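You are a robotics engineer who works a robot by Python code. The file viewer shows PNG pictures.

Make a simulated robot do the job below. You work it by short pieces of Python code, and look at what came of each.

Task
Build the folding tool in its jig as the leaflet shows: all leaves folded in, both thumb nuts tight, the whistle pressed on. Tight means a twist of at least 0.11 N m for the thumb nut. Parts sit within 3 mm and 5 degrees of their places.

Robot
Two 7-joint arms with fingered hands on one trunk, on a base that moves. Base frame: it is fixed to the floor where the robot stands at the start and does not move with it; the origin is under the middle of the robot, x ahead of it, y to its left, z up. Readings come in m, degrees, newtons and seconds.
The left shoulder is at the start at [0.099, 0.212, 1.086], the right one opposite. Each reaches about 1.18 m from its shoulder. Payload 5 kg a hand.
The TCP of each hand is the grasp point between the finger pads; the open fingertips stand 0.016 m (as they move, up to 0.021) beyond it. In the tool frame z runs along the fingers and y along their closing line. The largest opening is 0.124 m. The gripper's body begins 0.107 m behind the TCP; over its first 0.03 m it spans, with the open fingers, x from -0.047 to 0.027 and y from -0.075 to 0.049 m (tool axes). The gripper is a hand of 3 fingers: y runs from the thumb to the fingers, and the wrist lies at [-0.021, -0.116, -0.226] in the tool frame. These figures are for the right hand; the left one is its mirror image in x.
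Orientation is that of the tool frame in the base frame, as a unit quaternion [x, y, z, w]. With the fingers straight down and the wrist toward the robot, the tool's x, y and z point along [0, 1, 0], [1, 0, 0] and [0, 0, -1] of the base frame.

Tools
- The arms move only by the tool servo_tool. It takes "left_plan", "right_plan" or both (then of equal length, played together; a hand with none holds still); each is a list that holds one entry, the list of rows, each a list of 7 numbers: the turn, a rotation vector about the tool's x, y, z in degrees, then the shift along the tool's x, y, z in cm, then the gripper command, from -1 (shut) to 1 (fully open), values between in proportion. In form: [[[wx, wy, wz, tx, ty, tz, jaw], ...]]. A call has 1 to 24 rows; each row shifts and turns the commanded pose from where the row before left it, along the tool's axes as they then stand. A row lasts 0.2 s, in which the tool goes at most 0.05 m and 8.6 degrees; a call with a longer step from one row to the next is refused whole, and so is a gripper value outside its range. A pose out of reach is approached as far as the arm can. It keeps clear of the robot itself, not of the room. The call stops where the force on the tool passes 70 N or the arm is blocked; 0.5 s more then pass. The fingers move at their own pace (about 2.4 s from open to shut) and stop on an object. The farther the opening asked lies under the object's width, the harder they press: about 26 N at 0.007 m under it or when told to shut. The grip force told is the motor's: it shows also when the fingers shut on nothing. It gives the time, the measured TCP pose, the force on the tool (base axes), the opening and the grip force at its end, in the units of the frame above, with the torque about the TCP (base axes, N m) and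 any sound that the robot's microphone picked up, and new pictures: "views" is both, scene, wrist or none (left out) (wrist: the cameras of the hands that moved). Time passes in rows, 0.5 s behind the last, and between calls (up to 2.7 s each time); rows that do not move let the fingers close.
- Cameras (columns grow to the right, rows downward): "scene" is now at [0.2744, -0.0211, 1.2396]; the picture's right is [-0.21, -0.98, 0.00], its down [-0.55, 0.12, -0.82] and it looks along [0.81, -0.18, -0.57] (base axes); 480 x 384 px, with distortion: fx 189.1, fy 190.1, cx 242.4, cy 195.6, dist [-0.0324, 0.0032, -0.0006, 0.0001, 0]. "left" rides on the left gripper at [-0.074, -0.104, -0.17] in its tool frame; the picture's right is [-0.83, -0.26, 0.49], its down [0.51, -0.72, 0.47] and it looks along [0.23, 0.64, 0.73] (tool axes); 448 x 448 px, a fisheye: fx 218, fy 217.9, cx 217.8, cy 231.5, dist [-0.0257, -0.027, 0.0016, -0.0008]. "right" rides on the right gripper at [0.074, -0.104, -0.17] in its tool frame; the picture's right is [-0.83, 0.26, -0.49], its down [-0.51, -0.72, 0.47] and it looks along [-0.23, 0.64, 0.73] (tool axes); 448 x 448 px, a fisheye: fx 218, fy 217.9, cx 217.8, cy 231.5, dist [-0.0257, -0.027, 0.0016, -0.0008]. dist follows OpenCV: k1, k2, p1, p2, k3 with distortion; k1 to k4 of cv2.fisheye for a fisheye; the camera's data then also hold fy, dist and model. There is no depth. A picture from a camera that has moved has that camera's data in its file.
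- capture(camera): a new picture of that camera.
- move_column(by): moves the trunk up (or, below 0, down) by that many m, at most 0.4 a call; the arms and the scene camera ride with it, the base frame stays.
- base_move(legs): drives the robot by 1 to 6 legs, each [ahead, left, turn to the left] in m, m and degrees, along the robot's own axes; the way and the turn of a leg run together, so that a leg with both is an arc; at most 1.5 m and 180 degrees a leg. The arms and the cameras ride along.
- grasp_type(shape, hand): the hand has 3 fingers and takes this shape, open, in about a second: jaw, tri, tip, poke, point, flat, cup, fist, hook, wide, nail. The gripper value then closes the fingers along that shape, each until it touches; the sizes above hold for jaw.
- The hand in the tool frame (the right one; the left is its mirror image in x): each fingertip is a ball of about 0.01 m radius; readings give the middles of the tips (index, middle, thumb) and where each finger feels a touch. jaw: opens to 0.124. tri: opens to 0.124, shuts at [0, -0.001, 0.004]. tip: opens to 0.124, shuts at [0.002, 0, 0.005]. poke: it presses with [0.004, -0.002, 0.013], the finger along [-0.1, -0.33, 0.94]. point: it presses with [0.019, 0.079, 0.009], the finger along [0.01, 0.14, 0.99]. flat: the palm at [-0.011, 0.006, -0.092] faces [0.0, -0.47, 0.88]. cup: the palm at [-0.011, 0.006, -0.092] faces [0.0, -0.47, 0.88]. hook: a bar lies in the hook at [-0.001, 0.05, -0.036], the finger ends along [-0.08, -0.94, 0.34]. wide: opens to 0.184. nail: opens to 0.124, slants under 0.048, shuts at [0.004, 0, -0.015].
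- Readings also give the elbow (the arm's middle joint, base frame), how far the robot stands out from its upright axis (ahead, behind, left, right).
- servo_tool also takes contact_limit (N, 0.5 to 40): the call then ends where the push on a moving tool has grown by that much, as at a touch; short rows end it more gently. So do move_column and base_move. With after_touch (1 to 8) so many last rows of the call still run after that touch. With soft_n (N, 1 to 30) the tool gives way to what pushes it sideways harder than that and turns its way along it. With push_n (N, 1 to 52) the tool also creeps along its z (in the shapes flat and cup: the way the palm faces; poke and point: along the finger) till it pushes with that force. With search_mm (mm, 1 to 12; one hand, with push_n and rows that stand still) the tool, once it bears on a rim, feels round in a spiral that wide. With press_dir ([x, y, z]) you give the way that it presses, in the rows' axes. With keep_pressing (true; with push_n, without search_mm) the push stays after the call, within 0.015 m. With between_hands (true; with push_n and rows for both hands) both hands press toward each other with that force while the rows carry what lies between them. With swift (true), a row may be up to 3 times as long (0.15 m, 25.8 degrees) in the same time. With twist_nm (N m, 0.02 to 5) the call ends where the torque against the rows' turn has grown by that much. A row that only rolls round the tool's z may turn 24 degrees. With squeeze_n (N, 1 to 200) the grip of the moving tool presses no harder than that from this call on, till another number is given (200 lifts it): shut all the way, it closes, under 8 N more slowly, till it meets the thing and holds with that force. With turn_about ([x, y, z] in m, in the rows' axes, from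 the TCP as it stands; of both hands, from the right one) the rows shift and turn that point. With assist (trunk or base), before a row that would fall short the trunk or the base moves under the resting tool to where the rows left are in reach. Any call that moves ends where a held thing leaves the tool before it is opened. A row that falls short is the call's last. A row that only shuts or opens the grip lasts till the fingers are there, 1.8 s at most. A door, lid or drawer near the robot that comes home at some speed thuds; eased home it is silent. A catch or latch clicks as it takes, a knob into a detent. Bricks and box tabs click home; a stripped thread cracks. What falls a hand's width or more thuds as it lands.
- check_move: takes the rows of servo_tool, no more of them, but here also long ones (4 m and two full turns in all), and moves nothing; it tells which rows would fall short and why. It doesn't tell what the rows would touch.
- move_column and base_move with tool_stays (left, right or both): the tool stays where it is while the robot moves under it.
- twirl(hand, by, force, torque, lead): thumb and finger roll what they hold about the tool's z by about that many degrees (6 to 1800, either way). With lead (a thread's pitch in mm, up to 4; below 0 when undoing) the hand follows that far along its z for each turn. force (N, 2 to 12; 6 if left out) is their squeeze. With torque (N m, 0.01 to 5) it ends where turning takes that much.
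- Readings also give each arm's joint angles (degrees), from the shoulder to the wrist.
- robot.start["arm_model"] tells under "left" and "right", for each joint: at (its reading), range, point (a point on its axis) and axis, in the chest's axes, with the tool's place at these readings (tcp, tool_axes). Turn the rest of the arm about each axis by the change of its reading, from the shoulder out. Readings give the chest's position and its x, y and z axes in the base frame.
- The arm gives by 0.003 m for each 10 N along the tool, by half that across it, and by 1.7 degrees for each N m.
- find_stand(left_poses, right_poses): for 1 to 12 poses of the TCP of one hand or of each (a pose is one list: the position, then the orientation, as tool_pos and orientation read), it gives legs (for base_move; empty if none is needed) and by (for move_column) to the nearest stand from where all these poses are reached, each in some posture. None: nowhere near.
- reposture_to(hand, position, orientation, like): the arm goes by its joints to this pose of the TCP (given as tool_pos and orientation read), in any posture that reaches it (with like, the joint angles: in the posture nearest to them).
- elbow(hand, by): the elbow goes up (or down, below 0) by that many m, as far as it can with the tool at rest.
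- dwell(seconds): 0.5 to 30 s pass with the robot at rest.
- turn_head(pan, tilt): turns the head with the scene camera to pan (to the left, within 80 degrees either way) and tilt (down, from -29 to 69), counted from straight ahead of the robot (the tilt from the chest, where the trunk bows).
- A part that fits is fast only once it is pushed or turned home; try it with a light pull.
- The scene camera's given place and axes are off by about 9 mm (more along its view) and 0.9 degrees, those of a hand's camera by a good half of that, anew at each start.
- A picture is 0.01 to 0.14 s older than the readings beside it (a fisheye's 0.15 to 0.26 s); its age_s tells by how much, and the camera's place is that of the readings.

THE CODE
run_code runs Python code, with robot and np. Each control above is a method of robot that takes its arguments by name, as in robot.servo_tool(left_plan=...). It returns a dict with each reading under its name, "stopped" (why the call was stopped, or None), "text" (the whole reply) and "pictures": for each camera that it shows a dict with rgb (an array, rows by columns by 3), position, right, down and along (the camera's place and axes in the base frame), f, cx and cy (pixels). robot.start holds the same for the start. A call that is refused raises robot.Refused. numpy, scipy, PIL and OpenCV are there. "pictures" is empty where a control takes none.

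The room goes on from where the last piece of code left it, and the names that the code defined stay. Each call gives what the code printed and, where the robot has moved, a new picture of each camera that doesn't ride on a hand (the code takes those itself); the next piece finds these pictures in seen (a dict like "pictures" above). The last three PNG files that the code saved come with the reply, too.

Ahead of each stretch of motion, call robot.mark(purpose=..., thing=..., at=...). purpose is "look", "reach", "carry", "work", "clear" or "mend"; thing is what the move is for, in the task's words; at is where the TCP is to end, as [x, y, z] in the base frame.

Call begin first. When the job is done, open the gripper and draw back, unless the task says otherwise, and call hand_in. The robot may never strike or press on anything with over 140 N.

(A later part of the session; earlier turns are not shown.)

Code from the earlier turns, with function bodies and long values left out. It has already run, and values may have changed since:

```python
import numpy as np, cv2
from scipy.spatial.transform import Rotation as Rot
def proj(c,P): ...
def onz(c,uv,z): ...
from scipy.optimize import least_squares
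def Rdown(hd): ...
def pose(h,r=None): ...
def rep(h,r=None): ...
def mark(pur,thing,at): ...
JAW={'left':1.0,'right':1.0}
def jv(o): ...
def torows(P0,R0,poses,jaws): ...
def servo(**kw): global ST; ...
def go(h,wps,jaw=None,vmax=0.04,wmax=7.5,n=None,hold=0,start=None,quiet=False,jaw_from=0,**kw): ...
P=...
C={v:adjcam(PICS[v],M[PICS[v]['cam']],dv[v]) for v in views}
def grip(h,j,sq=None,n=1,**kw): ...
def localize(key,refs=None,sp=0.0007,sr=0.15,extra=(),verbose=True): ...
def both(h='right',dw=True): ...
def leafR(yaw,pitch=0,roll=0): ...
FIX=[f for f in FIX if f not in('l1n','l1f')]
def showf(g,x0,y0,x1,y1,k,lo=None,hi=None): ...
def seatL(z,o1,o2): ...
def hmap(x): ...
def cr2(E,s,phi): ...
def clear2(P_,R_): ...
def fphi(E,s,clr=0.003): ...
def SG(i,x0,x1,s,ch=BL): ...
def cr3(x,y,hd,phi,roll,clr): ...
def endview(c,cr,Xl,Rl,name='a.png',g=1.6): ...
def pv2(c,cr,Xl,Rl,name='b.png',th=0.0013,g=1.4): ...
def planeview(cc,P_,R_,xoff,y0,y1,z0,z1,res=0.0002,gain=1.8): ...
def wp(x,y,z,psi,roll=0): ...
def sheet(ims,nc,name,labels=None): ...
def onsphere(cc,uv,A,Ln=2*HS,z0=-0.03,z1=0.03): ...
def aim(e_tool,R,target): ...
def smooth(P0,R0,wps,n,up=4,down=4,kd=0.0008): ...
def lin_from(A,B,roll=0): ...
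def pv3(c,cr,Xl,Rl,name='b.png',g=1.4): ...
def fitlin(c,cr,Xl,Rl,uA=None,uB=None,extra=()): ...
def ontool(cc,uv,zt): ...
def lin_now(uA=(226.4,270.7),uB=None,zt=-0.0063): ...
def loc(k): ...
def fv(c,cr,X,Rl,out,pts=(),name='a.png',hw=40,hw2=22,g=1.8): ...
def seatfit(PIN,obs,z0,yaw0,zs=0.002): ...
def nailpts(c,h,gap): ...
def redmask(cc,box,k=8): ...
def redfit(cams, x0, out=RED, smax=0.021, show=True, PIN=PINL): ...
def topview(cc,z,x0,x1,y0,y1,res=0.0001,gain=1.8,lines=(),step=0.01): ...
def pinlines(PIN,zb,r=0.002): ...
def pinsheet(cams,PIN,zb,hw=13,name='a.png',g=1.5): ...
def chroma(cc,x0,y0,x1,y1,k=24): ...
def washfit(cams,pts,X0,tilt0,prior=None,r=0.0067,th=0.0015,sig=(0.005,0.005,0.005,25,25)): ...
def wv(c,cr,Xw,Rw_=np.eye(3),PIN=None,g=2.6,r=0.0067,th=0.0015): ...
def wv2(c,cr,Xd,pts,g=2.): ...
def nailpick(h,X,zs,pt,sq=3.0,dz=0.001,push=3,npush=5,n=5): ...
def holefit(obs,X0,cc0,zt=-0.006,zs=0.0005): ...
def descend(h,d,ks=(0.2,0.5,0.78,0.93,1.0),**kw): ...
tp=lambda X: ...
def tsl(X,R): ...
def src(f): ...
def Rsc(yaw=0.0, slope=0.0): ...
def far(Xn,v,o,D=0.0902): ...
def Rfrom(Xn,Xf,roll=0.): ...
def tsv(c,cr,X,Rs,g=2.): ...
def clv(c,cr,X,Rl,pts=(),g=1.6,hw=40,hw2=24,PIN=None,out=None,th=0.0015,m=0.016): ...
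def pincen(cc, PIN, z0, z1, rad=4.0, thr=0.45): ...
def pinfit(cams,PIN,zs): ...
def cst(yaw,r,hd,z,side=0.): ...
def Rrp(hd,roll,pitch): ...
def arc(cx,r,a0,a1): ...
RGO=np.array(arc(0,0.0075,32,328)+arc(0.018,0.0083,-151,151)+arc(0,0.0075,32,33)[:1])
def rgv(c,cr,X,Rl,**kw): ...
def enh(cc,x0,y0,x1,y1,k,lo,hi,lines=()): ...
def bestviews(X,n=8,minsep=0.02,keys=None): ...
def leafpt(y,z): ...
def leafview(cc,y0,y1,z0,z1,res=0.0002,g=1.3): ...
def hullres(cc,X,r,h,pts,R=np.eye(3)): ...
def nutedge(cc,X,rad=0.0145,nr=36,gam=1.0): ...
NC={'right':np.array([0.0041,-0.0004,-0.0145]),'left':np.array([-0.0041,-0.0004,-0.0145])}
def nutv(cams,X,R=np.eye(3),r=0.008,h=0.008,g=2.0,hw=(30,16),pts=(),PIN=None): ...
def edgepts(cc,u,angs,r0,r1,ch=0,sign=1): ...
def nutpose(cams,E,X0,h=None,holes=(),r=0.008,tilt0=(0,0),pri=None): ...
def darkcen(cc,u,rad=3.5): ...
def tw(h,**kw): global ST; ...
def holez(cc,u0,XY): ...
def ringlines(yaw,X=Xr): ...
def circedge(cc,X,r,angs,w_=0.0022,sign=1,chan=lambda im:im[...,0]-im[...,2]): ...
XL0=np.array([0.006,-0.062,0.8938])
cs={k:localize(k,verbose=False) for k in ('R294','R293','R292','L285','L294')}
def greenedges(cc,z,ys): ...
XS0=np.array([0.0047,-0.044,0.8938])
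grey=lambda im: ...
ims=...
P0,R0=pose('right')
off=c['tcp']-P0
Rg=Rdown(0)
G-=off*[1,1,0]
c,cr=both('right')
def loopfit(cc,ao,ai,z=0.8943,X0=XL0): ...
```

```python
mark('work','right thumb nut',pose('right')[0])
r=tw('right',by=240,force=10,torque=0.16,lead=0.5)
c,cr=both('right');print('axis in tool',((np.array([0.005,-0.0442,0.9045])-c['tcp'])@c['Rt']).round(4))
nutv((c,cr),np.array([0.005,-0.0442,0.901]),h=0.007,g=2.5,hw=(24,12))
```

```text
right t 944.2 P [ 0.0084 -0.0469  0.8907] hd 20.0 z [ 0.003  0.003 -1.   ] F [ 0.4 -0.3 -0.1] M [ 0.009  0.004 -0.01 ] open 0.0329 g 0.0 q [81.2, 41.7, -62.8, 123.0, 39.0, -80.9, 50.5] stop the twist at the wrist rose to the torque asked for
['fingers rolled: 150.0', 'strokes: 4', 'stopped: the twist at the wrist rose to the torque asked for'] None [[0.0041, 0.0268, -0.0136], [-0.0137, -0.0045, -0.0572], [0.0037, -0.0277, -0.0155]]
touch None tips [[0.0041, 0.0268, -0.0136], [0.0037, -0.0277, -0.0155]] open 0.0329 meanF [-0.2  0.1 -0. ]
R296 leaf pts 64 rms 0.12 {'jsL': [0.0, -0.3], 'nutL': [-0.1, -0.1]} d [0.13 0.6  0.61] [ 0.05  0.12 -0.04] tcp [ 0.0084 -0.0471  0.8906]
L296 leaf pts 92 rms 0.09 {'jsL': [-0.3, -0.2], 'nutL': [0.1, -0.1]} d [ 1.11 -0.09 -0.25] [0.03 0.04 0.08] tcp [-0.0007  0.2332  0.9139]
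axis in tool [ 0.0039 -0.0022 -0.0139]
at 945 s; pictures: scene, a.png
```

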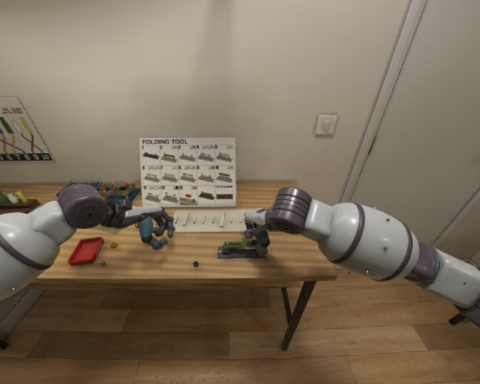

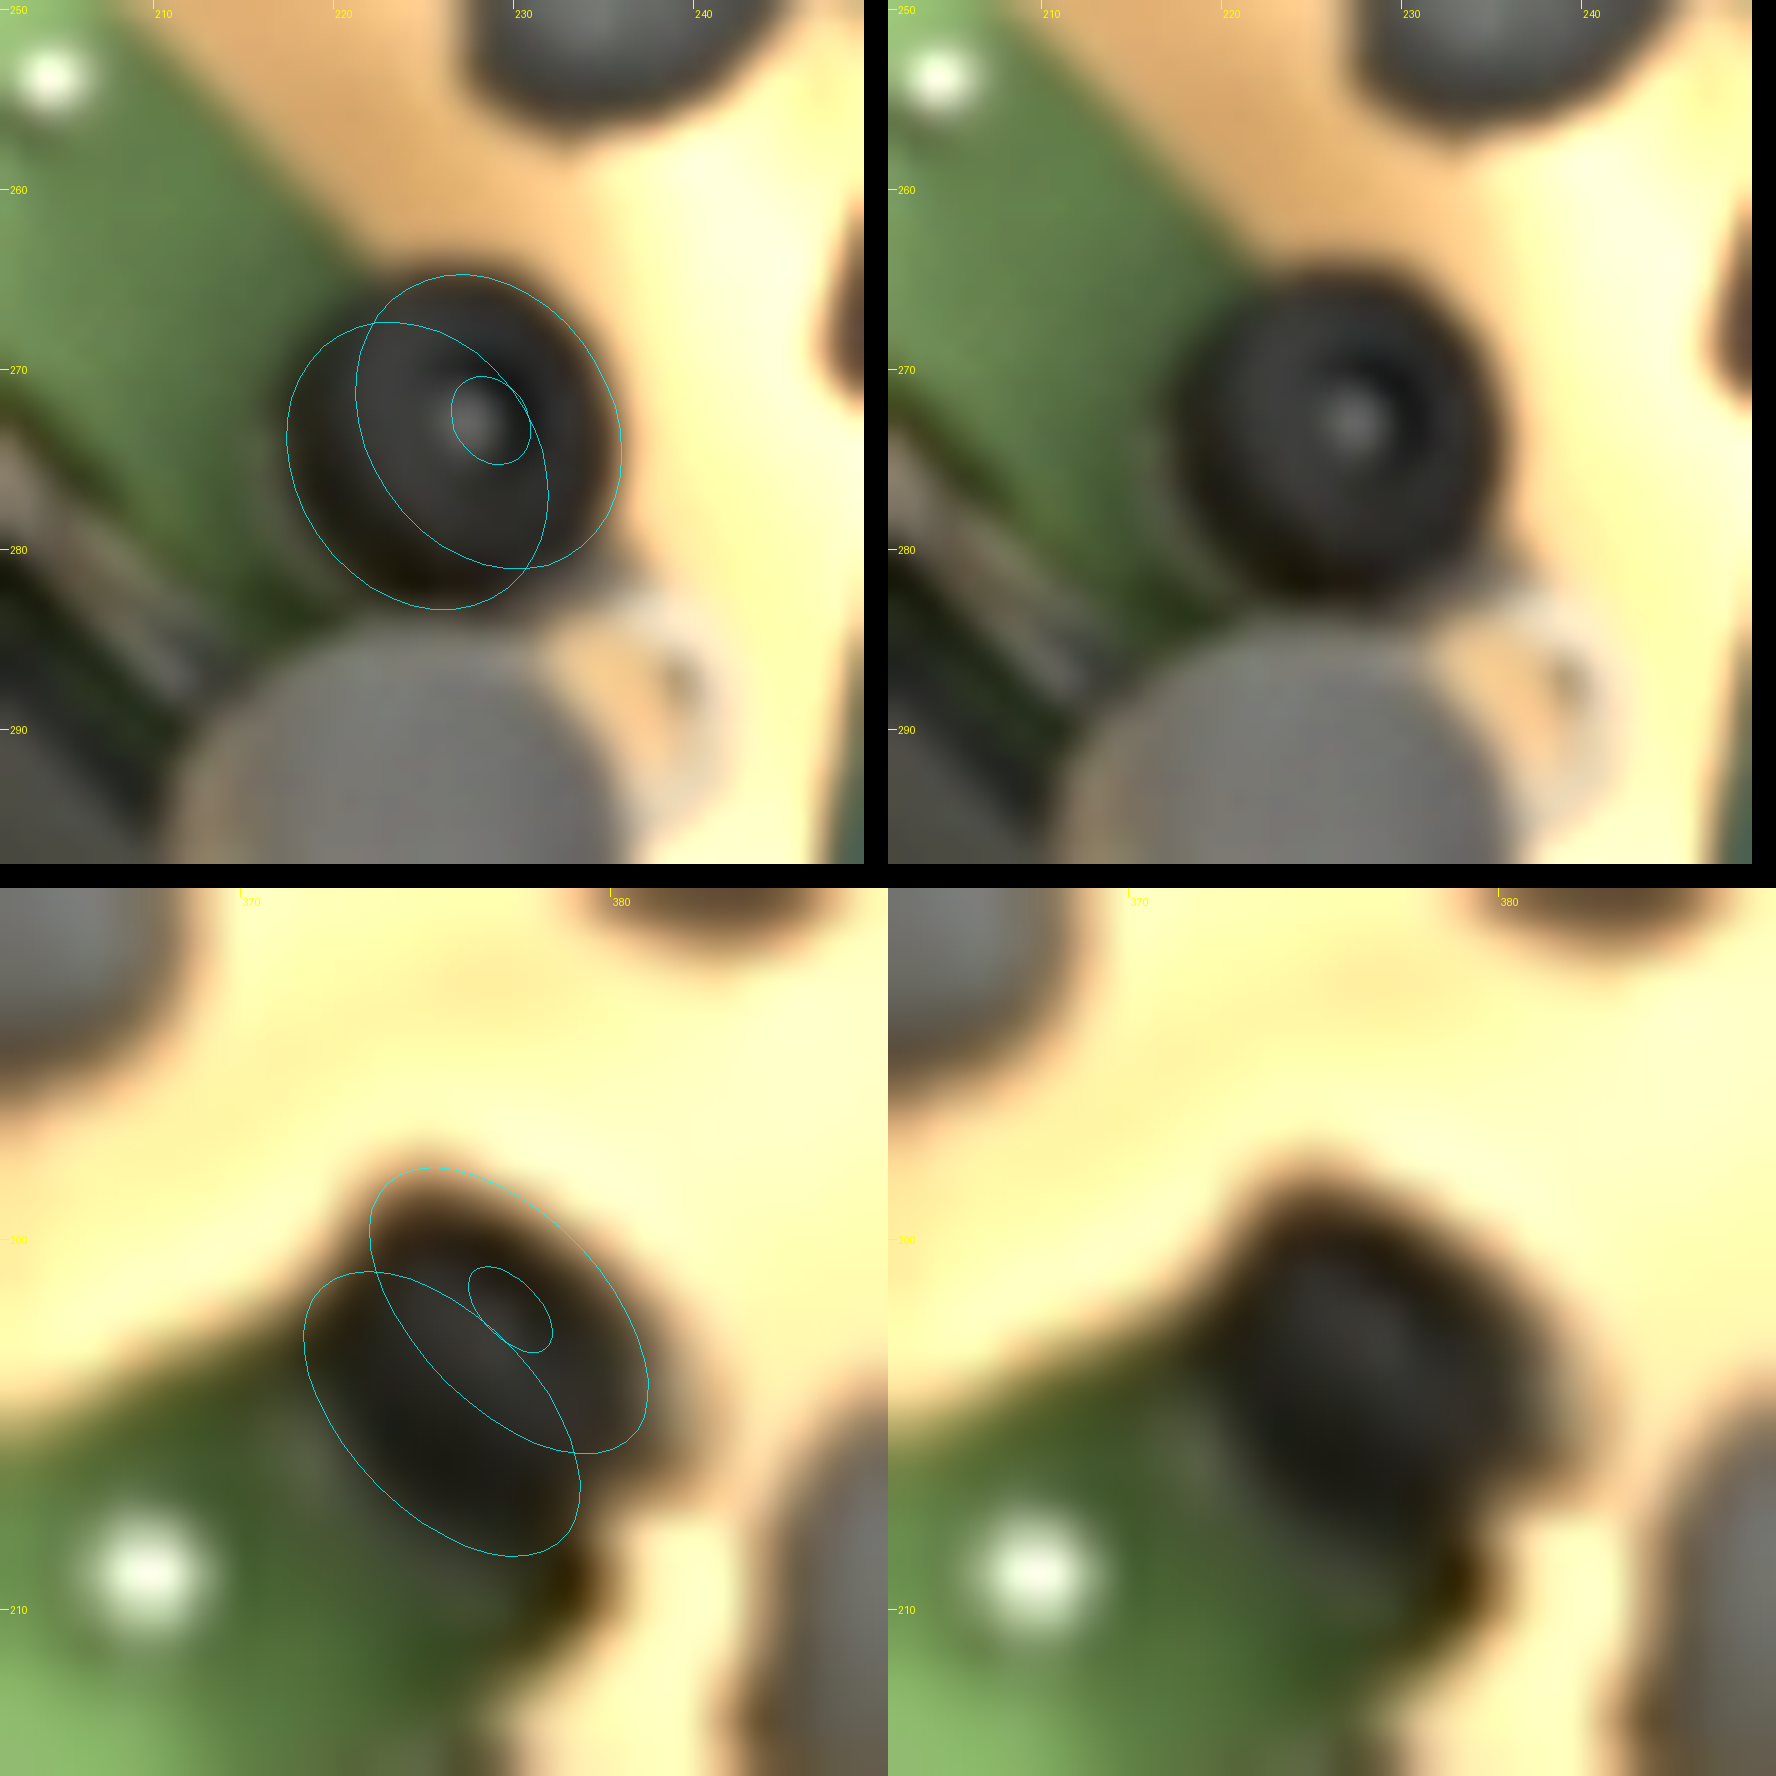

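```python
def camat(h,G,R):
    cc=dict(C[[k for k in C if k.startswith(h[0].upper())][-1]]);T0,R0_=cc['tcp'],cc['Rt'];dR=R@R0_.T
    cc['position']=G+dR@(cc['position']-T0)
    for k in ('right','down','along'): cc[k]=dR@np.array(cc[k])
    cc['tcp'],cc['Rt']=G,R;return cc
XW=np.array([0.1468,-0.1884,0.859])
for hd in (24,35,45,55):
    Rg=Rdown(hd);G=XW-Rg@NC['right'];G[2]=0.892;cc=camat('right',G,Rg)
    print(hd,cc['position'].round(3),[ (proj(cc,X).round(0),int(np.hypot(*(proj(cc,X)-[218,231])))) for X in (np.array([0.0045,0.045,0.905]),P['nutL'],XW,P['jsR'],P['lf7'])])
RO=(XW-Rdown(45)@NC['right'],Rdown(45));RO[0][2]=0.892
P0,R0=pose('right')
pr=smooth(P0,R0,[(P0+[0,0,0.022],R0),(np.array([0.06,-0.11,0.925]),Rdown(32)),RO],14,3,4,kd=0.0012)
XNL=np.array([-0.044,0.1464,0.8565]);GL=XNL-Rdown(0)@[-0.0045,-0.001,0];GL[2]=0.866
P1,R1=pose('left')
pl=smooth(P1,R1,[(np.array([-0.035,0.17,0.895]),Rot.from_rotvec(0.8*Rot.from_matrix(Rdown(0)@R1.T).as_rotvec()).as_matrix()@R1),(GL,Rdown(0))],14,5,4,kd=0.0012)
rr=torows(P0,R0,pr,[JAW['right']]*14);rl=torows(P1,R1,pl,[jv(0.027)]*14)
print(robot.check_move(right_plan=[rr],left_plan=[rl])['text']);print(np.round([p[0] for p in pr],3));print(JAW)
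```

```text
24 [ 0.022 -0.162  1.062] [(array([  1., 160.]), 227), (array([-16., 157.]), 245), (array([206., 285.]), 55), (array([ 34., 270.]), 187), (array([141.,  73.]), 175)]
35 [ 0.02  -0.187  1.062] [(array([ 31., 132.]), 211), (array([ 12., 128.]), 230), (array([206., 285.]), 55), (array([ 43., 237.]), 175), (array([175.,  79.]), 157)]
45 [ 0.021 -0.209  1.062] [(array([ 60., 115.]), 196), (array([ 41., 109.]), 214), (array([206., 285.]), 55), (array([ 56., 212.]), 163), (array([204.,  89.]), 142)]
55 [ 0.027 -0.23   1.062] [(array([ 90., 105.]), 179), (array([72., 98.]), 197), (array([206., 285.]), 55), (array([ 73., 193.]), 150), (array([231., 102.]), 130)]
every row is in reach
left fingertips at the last pose, as now bent (base frame): [[0.661, 0.164, 0.88], [0.647, 0.189, 0.923], [0.627, 0.18, 0.882]]
right fingertips at the last pose, as now bent (base frame): [[0.722, -0.197, 0.906], [0.7, -0.226, 0.949], [0.672, -0.221, 0.908]]
[[ 0.009 -0.047  0.898]
 [ 0.009 -0.047  0.91 ]
 [ 0.015 -0.055  0.919]
 [ 0.028 -0.072  0.922]
 [ 0.042 -0.089  0.924]
 [ 0.056 -0.105  0.925]
 [ 0.071 -0.121  0.924]
 [ 0.086 -0.137  0.922]
 [ 0.102 -0.152  0.917]
 [ 0.118 -0.166  0.91 ]
 [ 0.131 -0.176  0.904]
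 [ 0.141 -0.184  0.898]
 [ 0.147 -0.189  0.894]
 [ 0.15  -0.191  0.892]]
{'left': -0.7419354838709677, 'right': -0.6129032258064516}
at 945 s; pictures: scene
```

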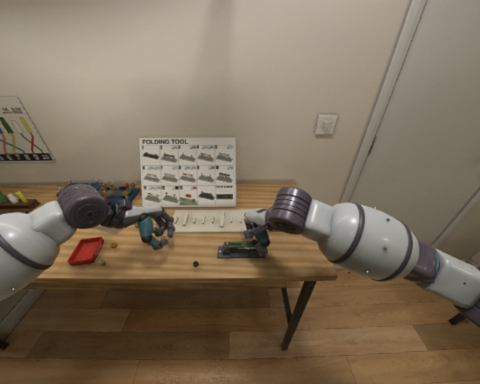

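```python
JAW['right']=jv(0.023);JAW['left']=jv(0.027)
rr=torows(P0,R0,pr,[jv(0.033)]*4+[JAW['right']]*10);rl=torows(P1,R1,pl,[JAW['left']]*14)
mark('reach','left thumb nut',GL)
r=servo(right_plan=[rr],left_plan=[rl]);rep('right');rep('left')
c,cr=both('left')
nutv((c,cr),XNL+[0,0,0.0005],h=0.007,hw=(24,11))
```

```text
right t 947.8 P [ 0.1488 -0.1904  0.8914] hd 44.9 z [-0.003 -0.005 -1.   ] F [ 0.3 -0.5 -0.1] M [-0.011  0.028  0.   ] open 0.0242 g 0.0 q [85.4, 47.8, -57.5, 96.1, 72.5, -62.4, -5.0] stop None
left t 947.8 P [-0.0414  0.1503  0.8666] hd -0.1 z [-0.003 -0.001 -1.   ] F [ 0.2 -0.   1. ] M [0.006 0.013 0.01 ] open 0.0257 g 0.1 q [65.2, 48.7, -50.4, 132.2, 28.9, -90.9, 61.8] stop None
touch None tips [[-0.0046, 0.0231, -0.014], [-0.0028, -0.0239, -0.0156]] open 0.0257 meanF [ 0.1  0.3 -0.1]
L297 leaf pts 79 rms 0.1 {'jsL': [-0.5, -0.1]} d [ 0.24  1.03 -0.15] [-0.04  0.08 -0.03] tcp [-0.0412  0.1513  0.8669]
R297 leaf pts 27 rms 0.15 {'jsR': [-0.1, -0.1]} d [-0.3   0.43  0.3 ] [-0.    0.02 -0.06] tcp [ 0.1478 -0.1908  0.8917]
at 948 s; pictures: scene, a.png
```

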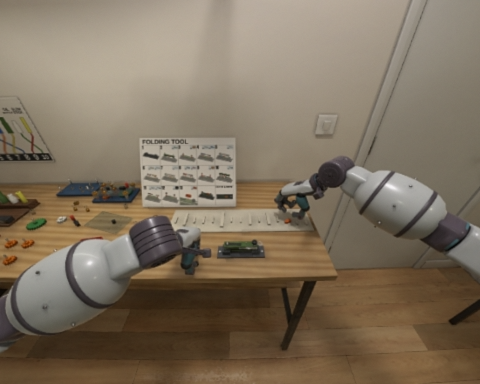

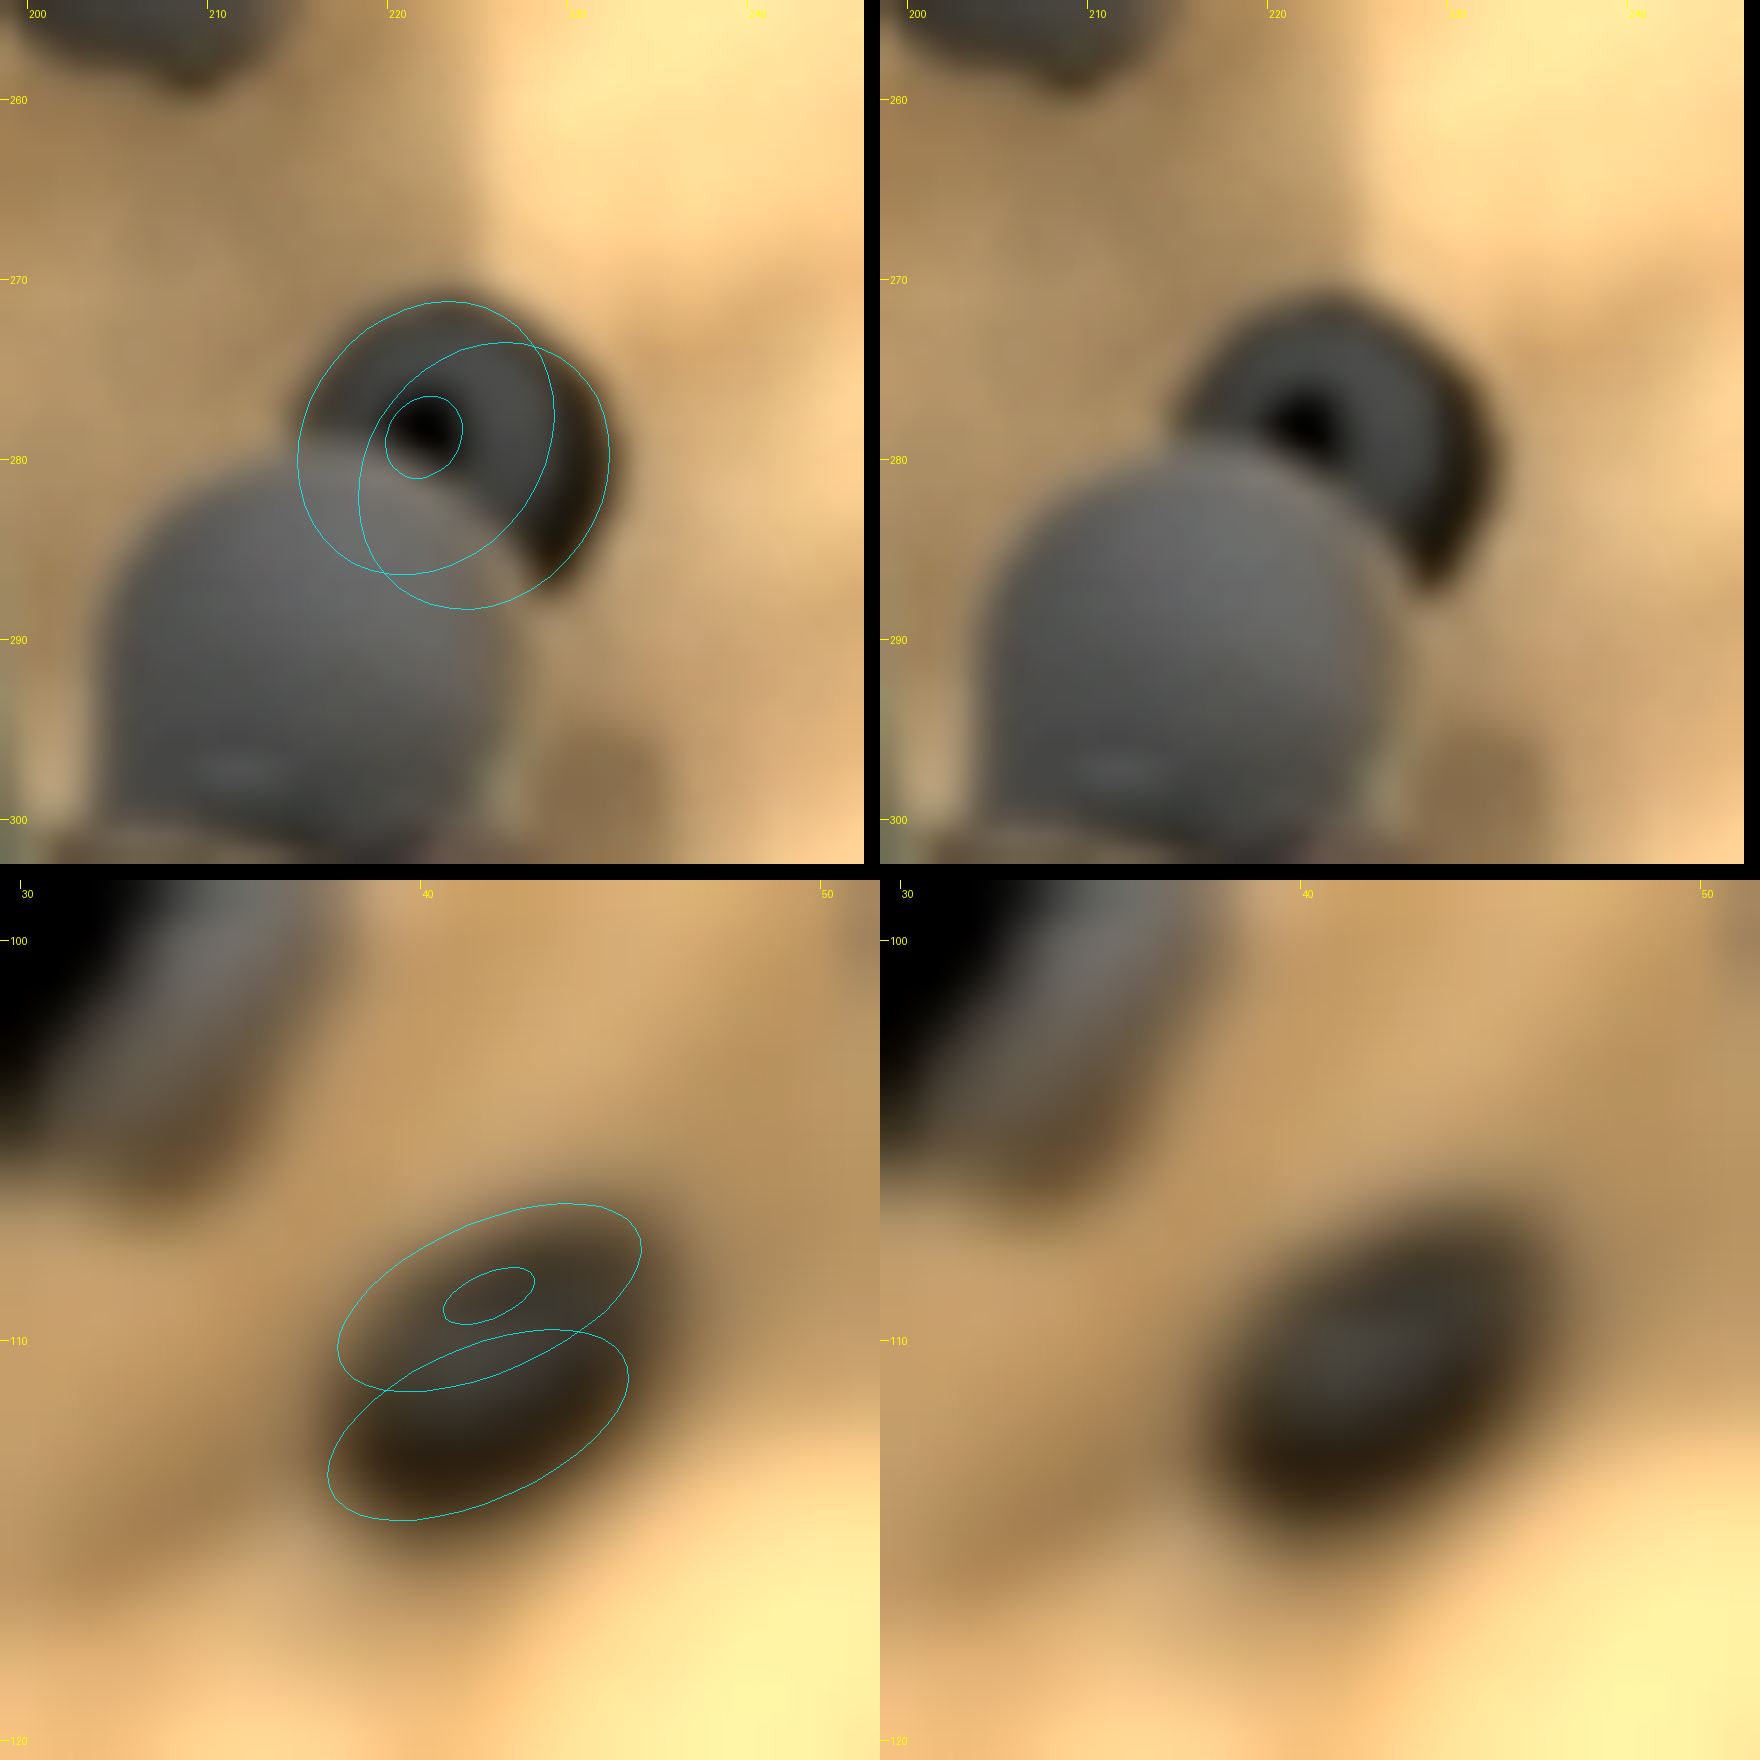

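```python
FIX.remove('nutL')
mark('reach','left thumb nut',[-0.043,0.1504,0.8442])
r=descend('left',[-0.0018,-0.0009,-0.0195],contact_limit=2.5)
r=grip('left',JAW['left'],n=5,push_n=3.2)
c,cr=both('left',dw=False);print('nut in tool',((XNL-c['tcp'])@c['Rt']).round(4))
nutv((c,cr),XNL+[0,0,0.0005],h=0.007,hw=(24,11))
```

```text
left t 949.7 P [-0.0437  0.1489  0.8458] hd -0.1 z [-0.003 -0.001 -1.   ] F [ 0.5  0.5 -0.4] M [-0.02   0.024 -0.02 ] open 0.0257 g 0.1 q [64.1, 48.8, -51.9, 131.5, 27.1, -89.2, 62.4] stop None
left t 951.2 P [-0.0432  0.1486  0.8449] hd -0.1 z [-0.001 -0.002 -1.   ] F [-0.4  0.1  2.7] M [-0.052 -0.031  0.   ] open 0.0278 g 0.0 q [63.9, 48.9, -51.9, 131.4, 26.8, -88.9, 62.5] stop None
   tips [[-0.0043, 0.0235, -0.0151], [0.0137, -0.0035, -0.0568], [-0.0028, -0.0239, -0.0156]] ['left_touch: [[-0.0102, 0.0189, -0.0051], -, -]']
touch [[-0.0102, 0.0189, -0.0051], None, None] tips [[-0.0043, 0.0235, -0.0151], [-0.0028, -0.0239, -0.0156]] open 0.0278 meanF [0.6 0.2 2.4]
L298 leaf pts 74 rms 0.09 {'jsL': [-0.4, -0.1]} d [-0.05  0.99  0.08] [-0.08  0.08 -0.02] tcp [-0.043   0.1498  0.8458]
R298 leaf pts 28 rms 0.15 {'jsR': [-0.1, -0.1]} d [-0.07  0.44  0.13] [-0.03  0.03 -0.07] tcp [ 0.1478 -0.1908  0.8917]
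nut in tool [-0.0034 -0.001  -0.0107]
at 951 s; pictures: scene, a.png
```

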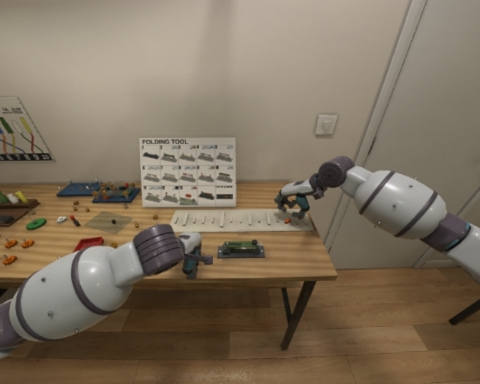

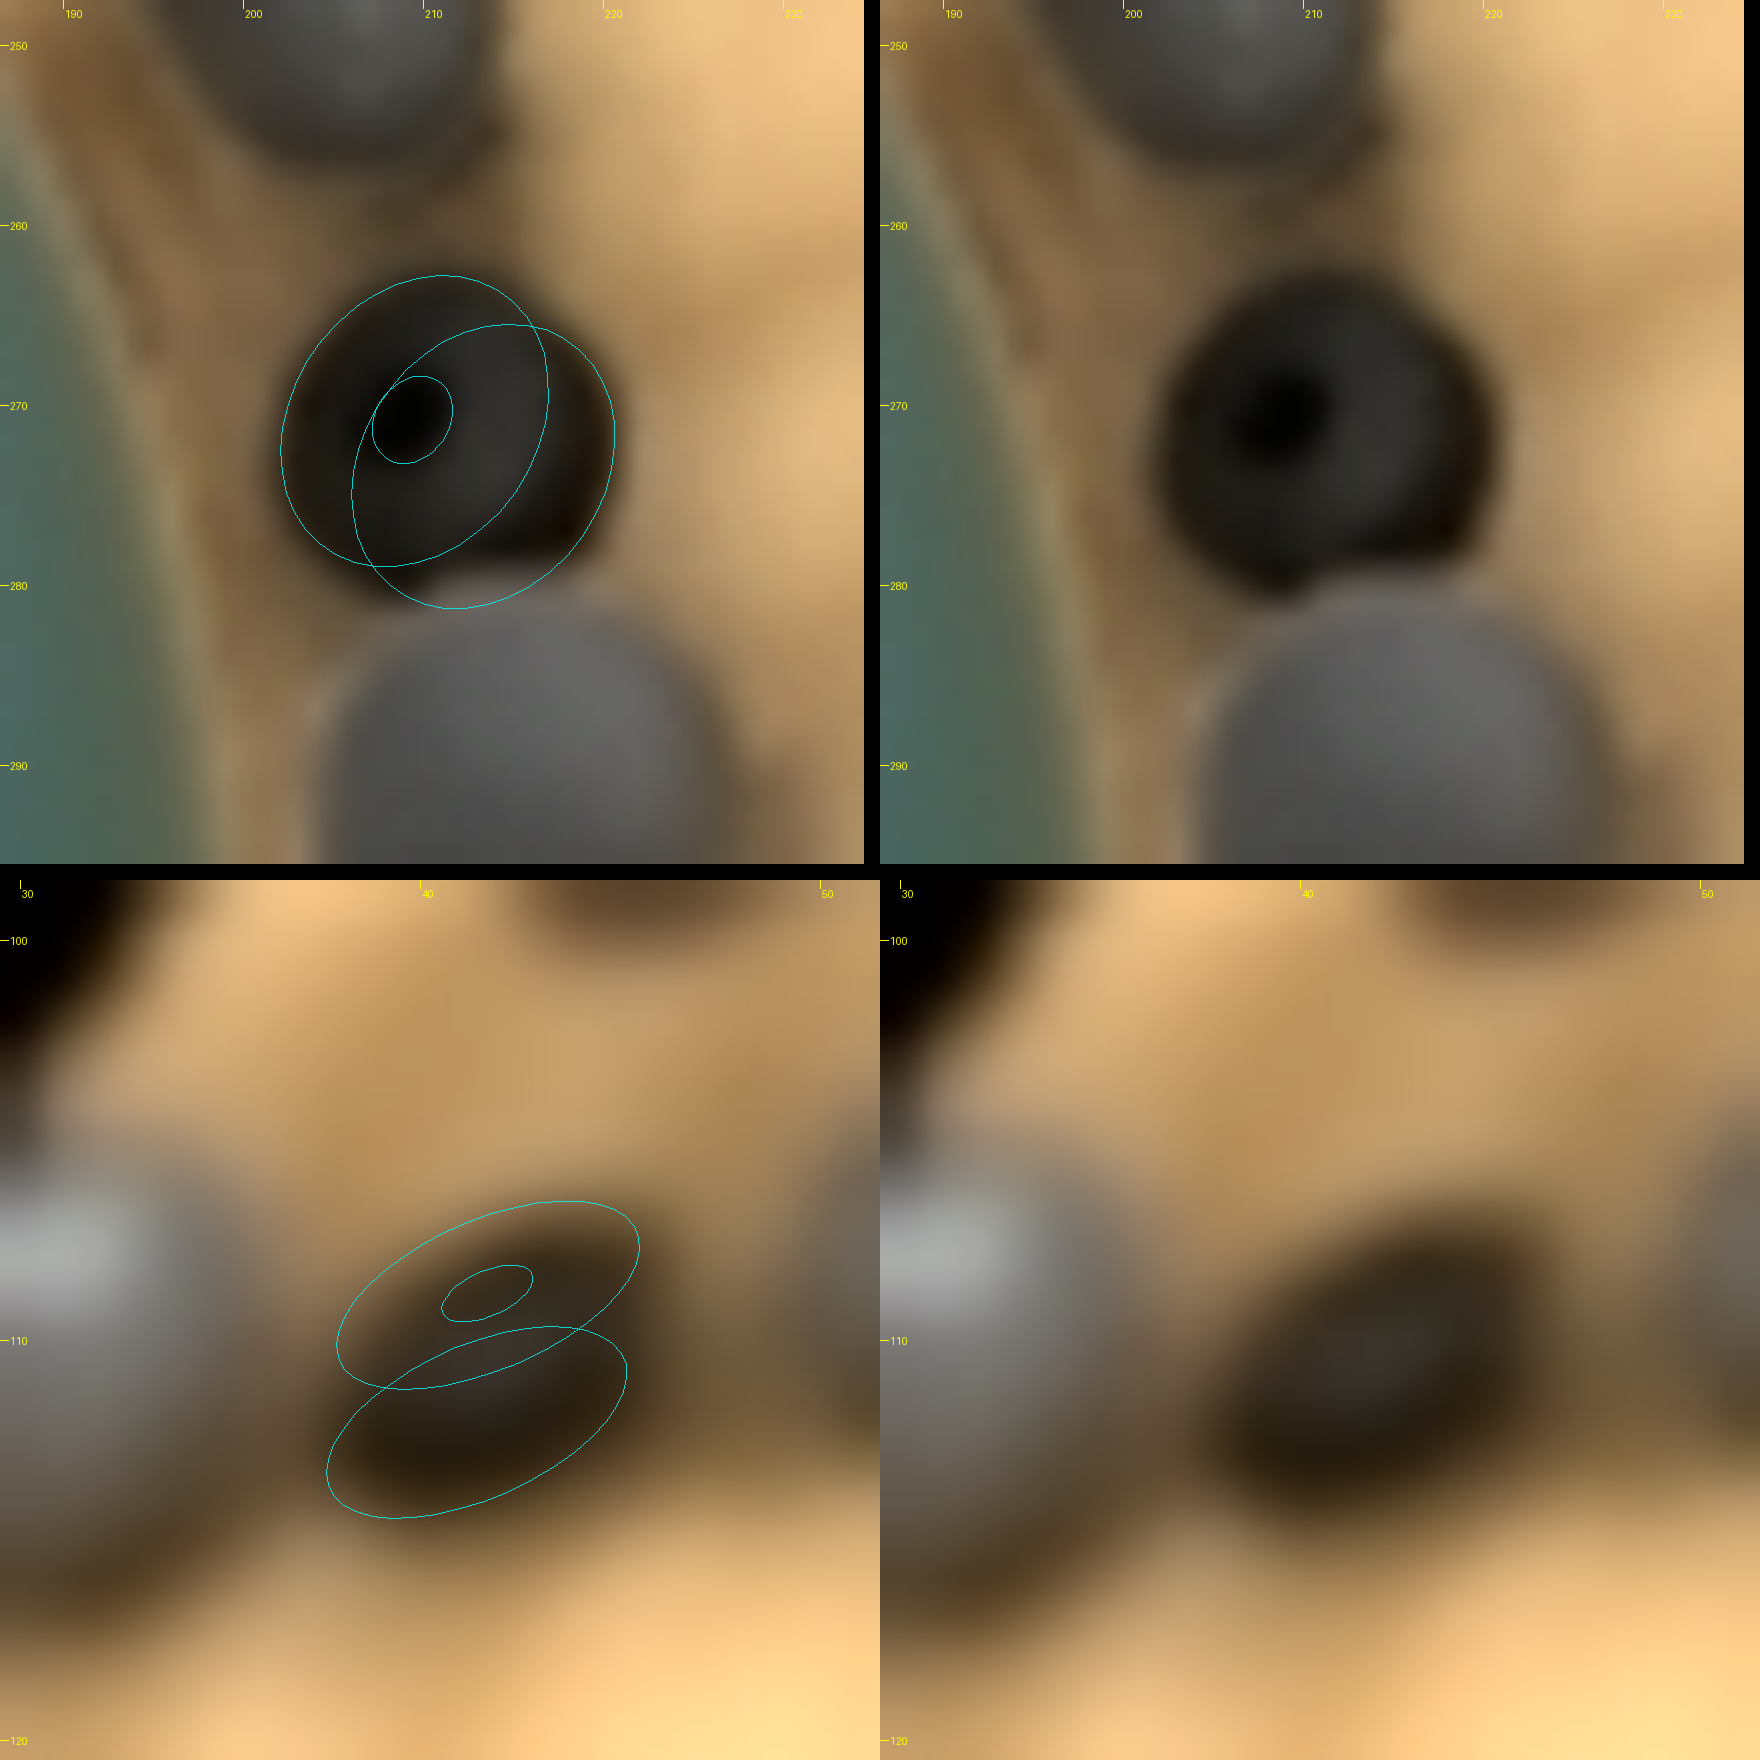

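```python
u_tab=darkcen(c,(209,270.7));print(u_tab)
r=grip('left',-1,5,n=3,push_n=3)
P0,R0=pose('left')
mark('carry','left thumb nut',P0+[0,0,0.018])
r=go('left',[(P0+[0,0,0.018],R0)],n=4)
c,cr=both('left')
NHL=np.array([-0.004,-0.0012,-0.0113]);XH=c['tcp']+c['Rt']@NHL;print(darkcen(c,(209,270.7)))
nutv((c,cr),XH,h=0.007,hw=(24,11))
```

```text
[208.7084 270.7935]
left t 952.9 P [-0.0431  0.1487  0.8446] hd -0.1 z [-0.001 -0.002 -1.   ] F [-0.5 -0.7  2.9] M [0.   0.   0.04] open 0.0123 g 2.4 q [63.9, 48.9, -51.9, 131.4, 26.8, -88.9, 62.4] stop None
   tips [[-0.0063, 0.0138, -0.0153], [0.0136, -0.005, -0.0649], [-0.0032, -0.0182, -0.0163]] ['left_touch: [[-0.0085, 0.0068, -0.0096], -, [-0.0016, -0.0102, -0.0148]]']
left t 954.0 P [-0.0431  0.1495  0.8629] hd -0.1 z [-0.001 -0.002 -1.   ] F [ 0.6 -0.7 -0.1] M [-0.026  0.011 -0.01 ] open 0.0113 g 2.8 q [65.0, 48.7, -50.9, 132.2, 28.5, -90.6, 62.1] stop None
   err mm [-0.   0.9  0.3] deg [ 0. -0. -0.] rows 4
touch [[-0.0038, 0.0066, -0.0138], None, [-0.0022, -0.0088, -0.0152]] tips [[-0.0049, 0.0144, -0.0136], [-0.0029, -0.0182, -0.0164]] open 0.0113 meanF [ 0.2 -0.3  0. ]
L299 leaf pts 76 rms 0.09 {'jsL': [-0.5, -0.1]} d [0.58 0.9  0.21] [-0.03  0.07 -0.06] tcp [-0.0429  0.1502  0.8625]
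R299 leaf pts 28 rms 0.15 {'jsR': [-0.1, -0.1]} d [-0.23  0.44  0.22] [-0.02  0.02 -0.07] tcp [ 0.1479 -0.1908  0.8917]
[208.4684 271.1646]
at 955 s; pictures: scene, a.png
```

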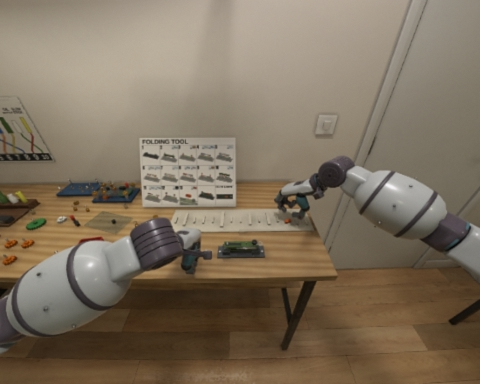

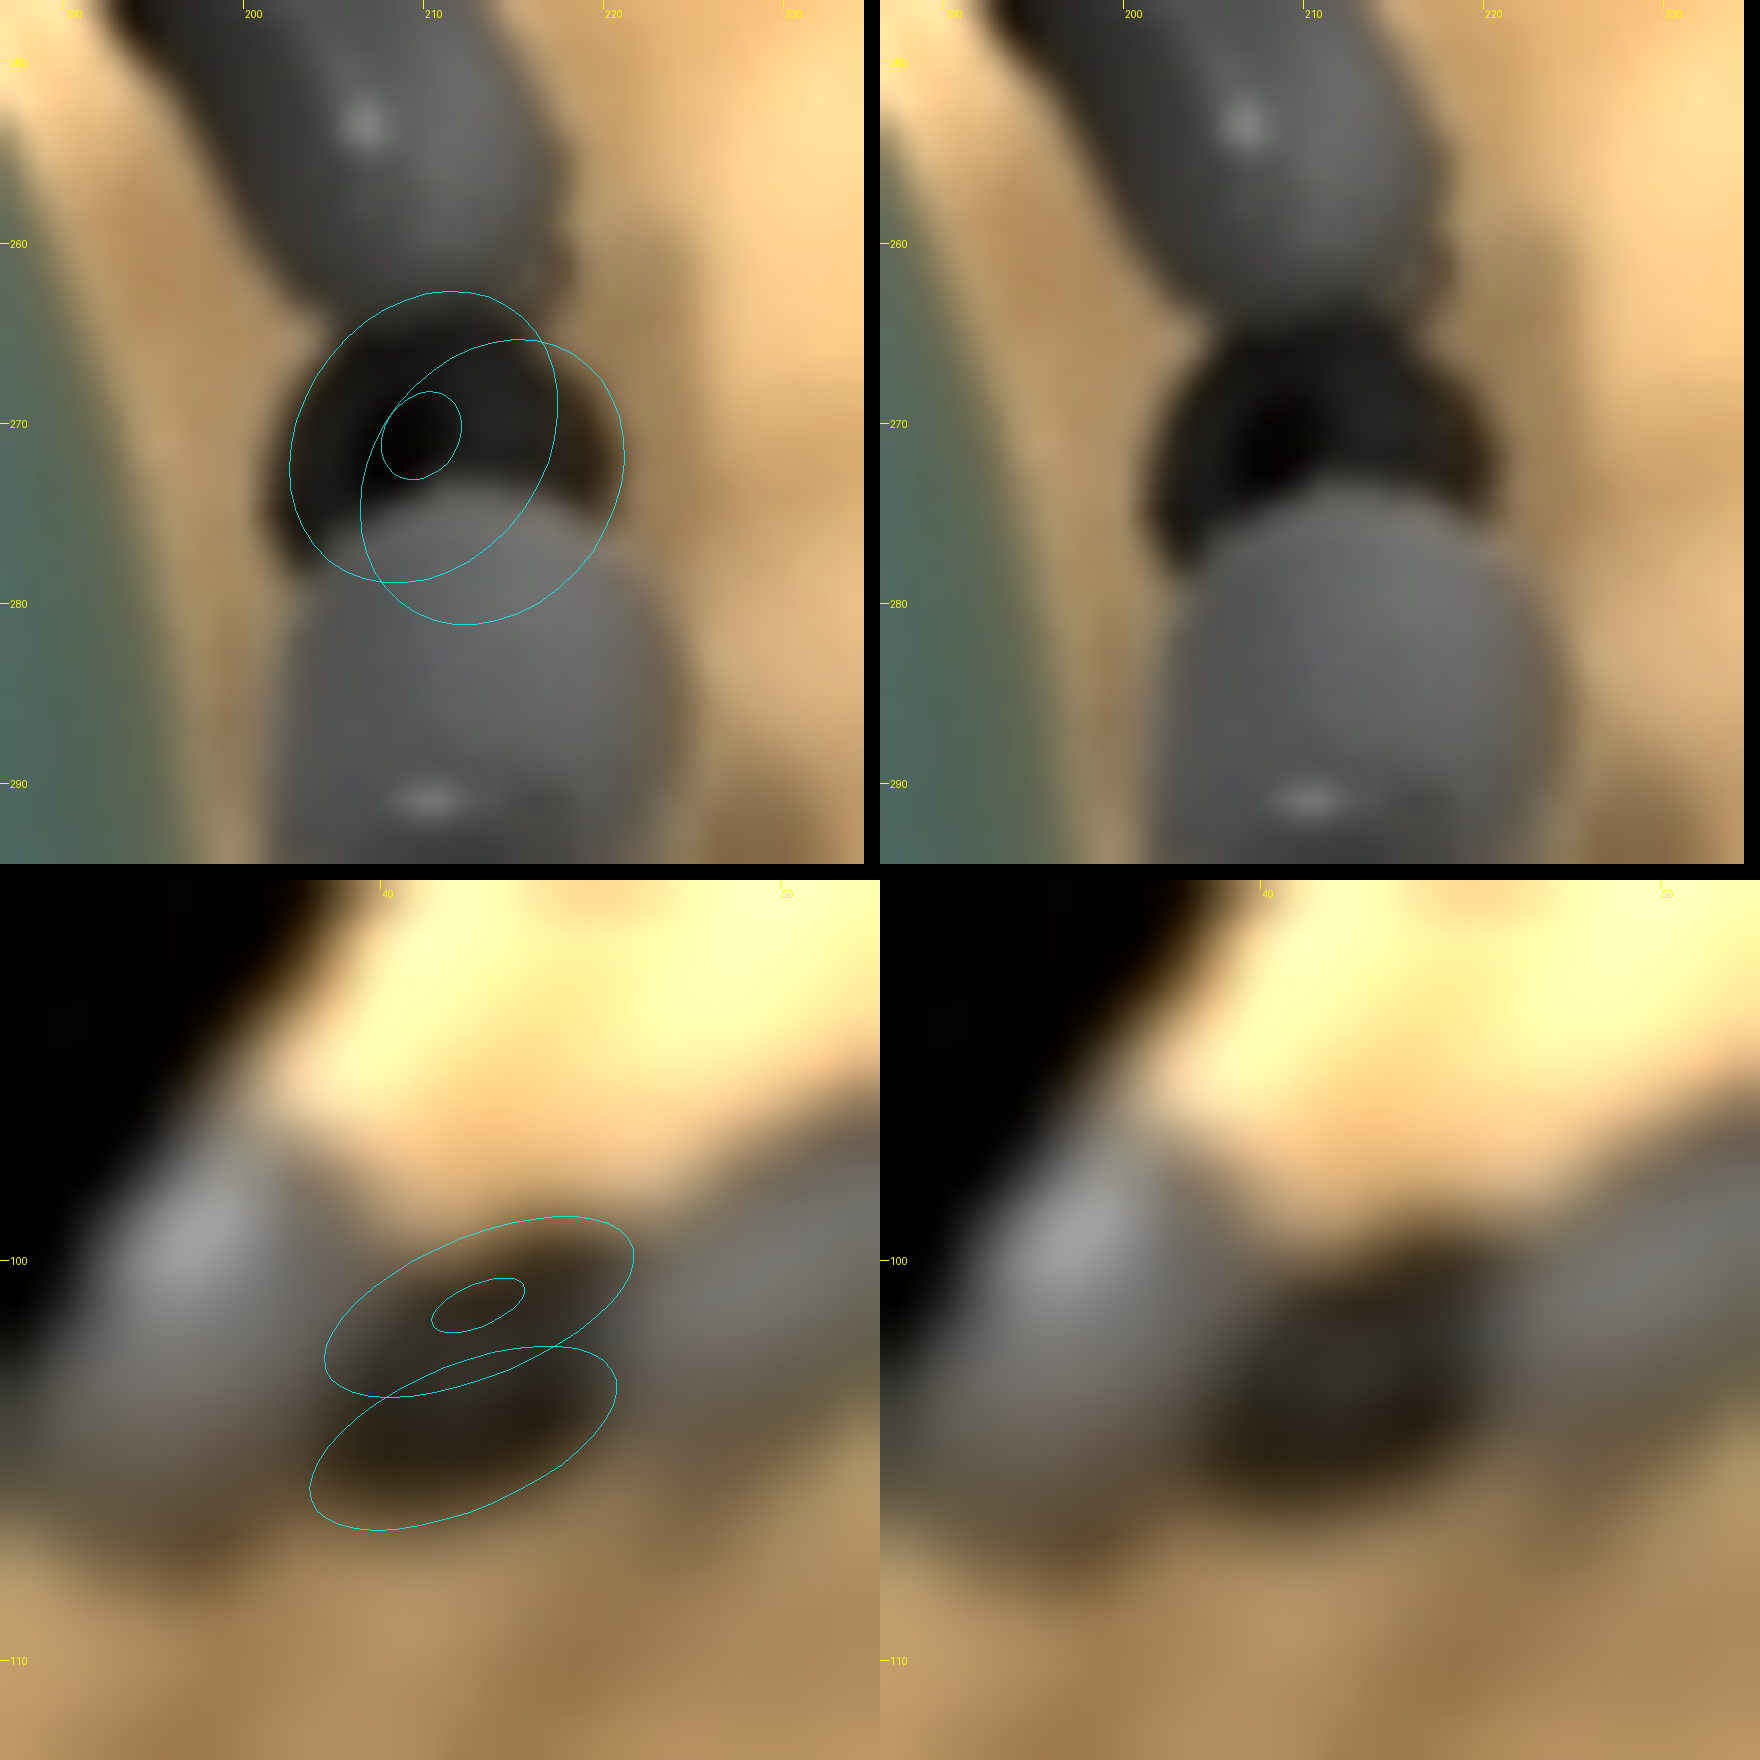

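```python
PL2=np.array([0.005,0.0452,0.9025])
print(pinfit((c,cr),PL2,[(0.8965,0.9010),(0.8965,0.901)]))
print(pinfit((localize('R295',verbose=False),localize('L295',verbose=False)),PL2,[(0.8965,0.9010),(0.8965,0.901)]))
NHL=np.array([-0.003,-0.0013,-0.0115])
Rg=Rdown(0);G=PL2-Rg@NHL;G[2]=0.9055
P0,R0=pose('left');G-=(c['tcp']-P0)*[1,1,0]
poses=smooth(P0,R0,[(np.array([-0.035,0.128,0.897]),Rg),(np.array([-0.012,0.085,0.914]),Rg),(G,Rg)],10,3,4)
rows=torows(P0,R0,poses,[-1]*len(poses))
mark('carry','left thumb nut',G)
r=servo(left_plan=[rows]);rep('left')
c,cr=both('left')
XH=c['tcp']+c['Rt']@NHL;print(XH,darkcen(c,(209,270.7)))
nutv((c,cr),XH,h=0.007,hw=(24,14),PIN=PL2,g=2.2)
```

```text
[0.0049 0.046  0.9025]
[0.0048 0.046  0.9025]
left t 957.0 P [0.0049 0.0465 0.9023] hd -0.1 z [-0.003 -0.001 -1.   ] F [0.  0.5 0. ] M [0.015 0.017 0.02 ] open 0.0107 g 3.3 q [74.4, 33.2, -54.3, 124.1, 27.2, -100.4, 62.1] stop None
touch [[-0.0045, 0.007, -0.0141], None, [-0.0026, -0.0095, -0.014]] tips [[-0.0049, 0.0144, -0.0136], [-0.0035, -0.0178, -0.0162]] open 0.0107 meanF [-0.2 -0.1 -0. ]
L300 leaf pts 48 rms 0.09 {'jsR': [-0.3, -0.1]} d [ 1.18  0.37 -0.31] [ 0.01 -0.01  0.01] tcp [0.007  0.0474 0.9038]
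R300 leaf pts 28 rms 0.15 {'jsR': [-0.1, -0.1]} d [-0.15  0.41  0.22] [-0.02  0.02 -0.07] tcp [ 0.1479 -0.1908  0.8917]
[0.0058 0.0444 0.9153] [209.3564 271.2744]
at 958 s; pictures: scene, a.png
```

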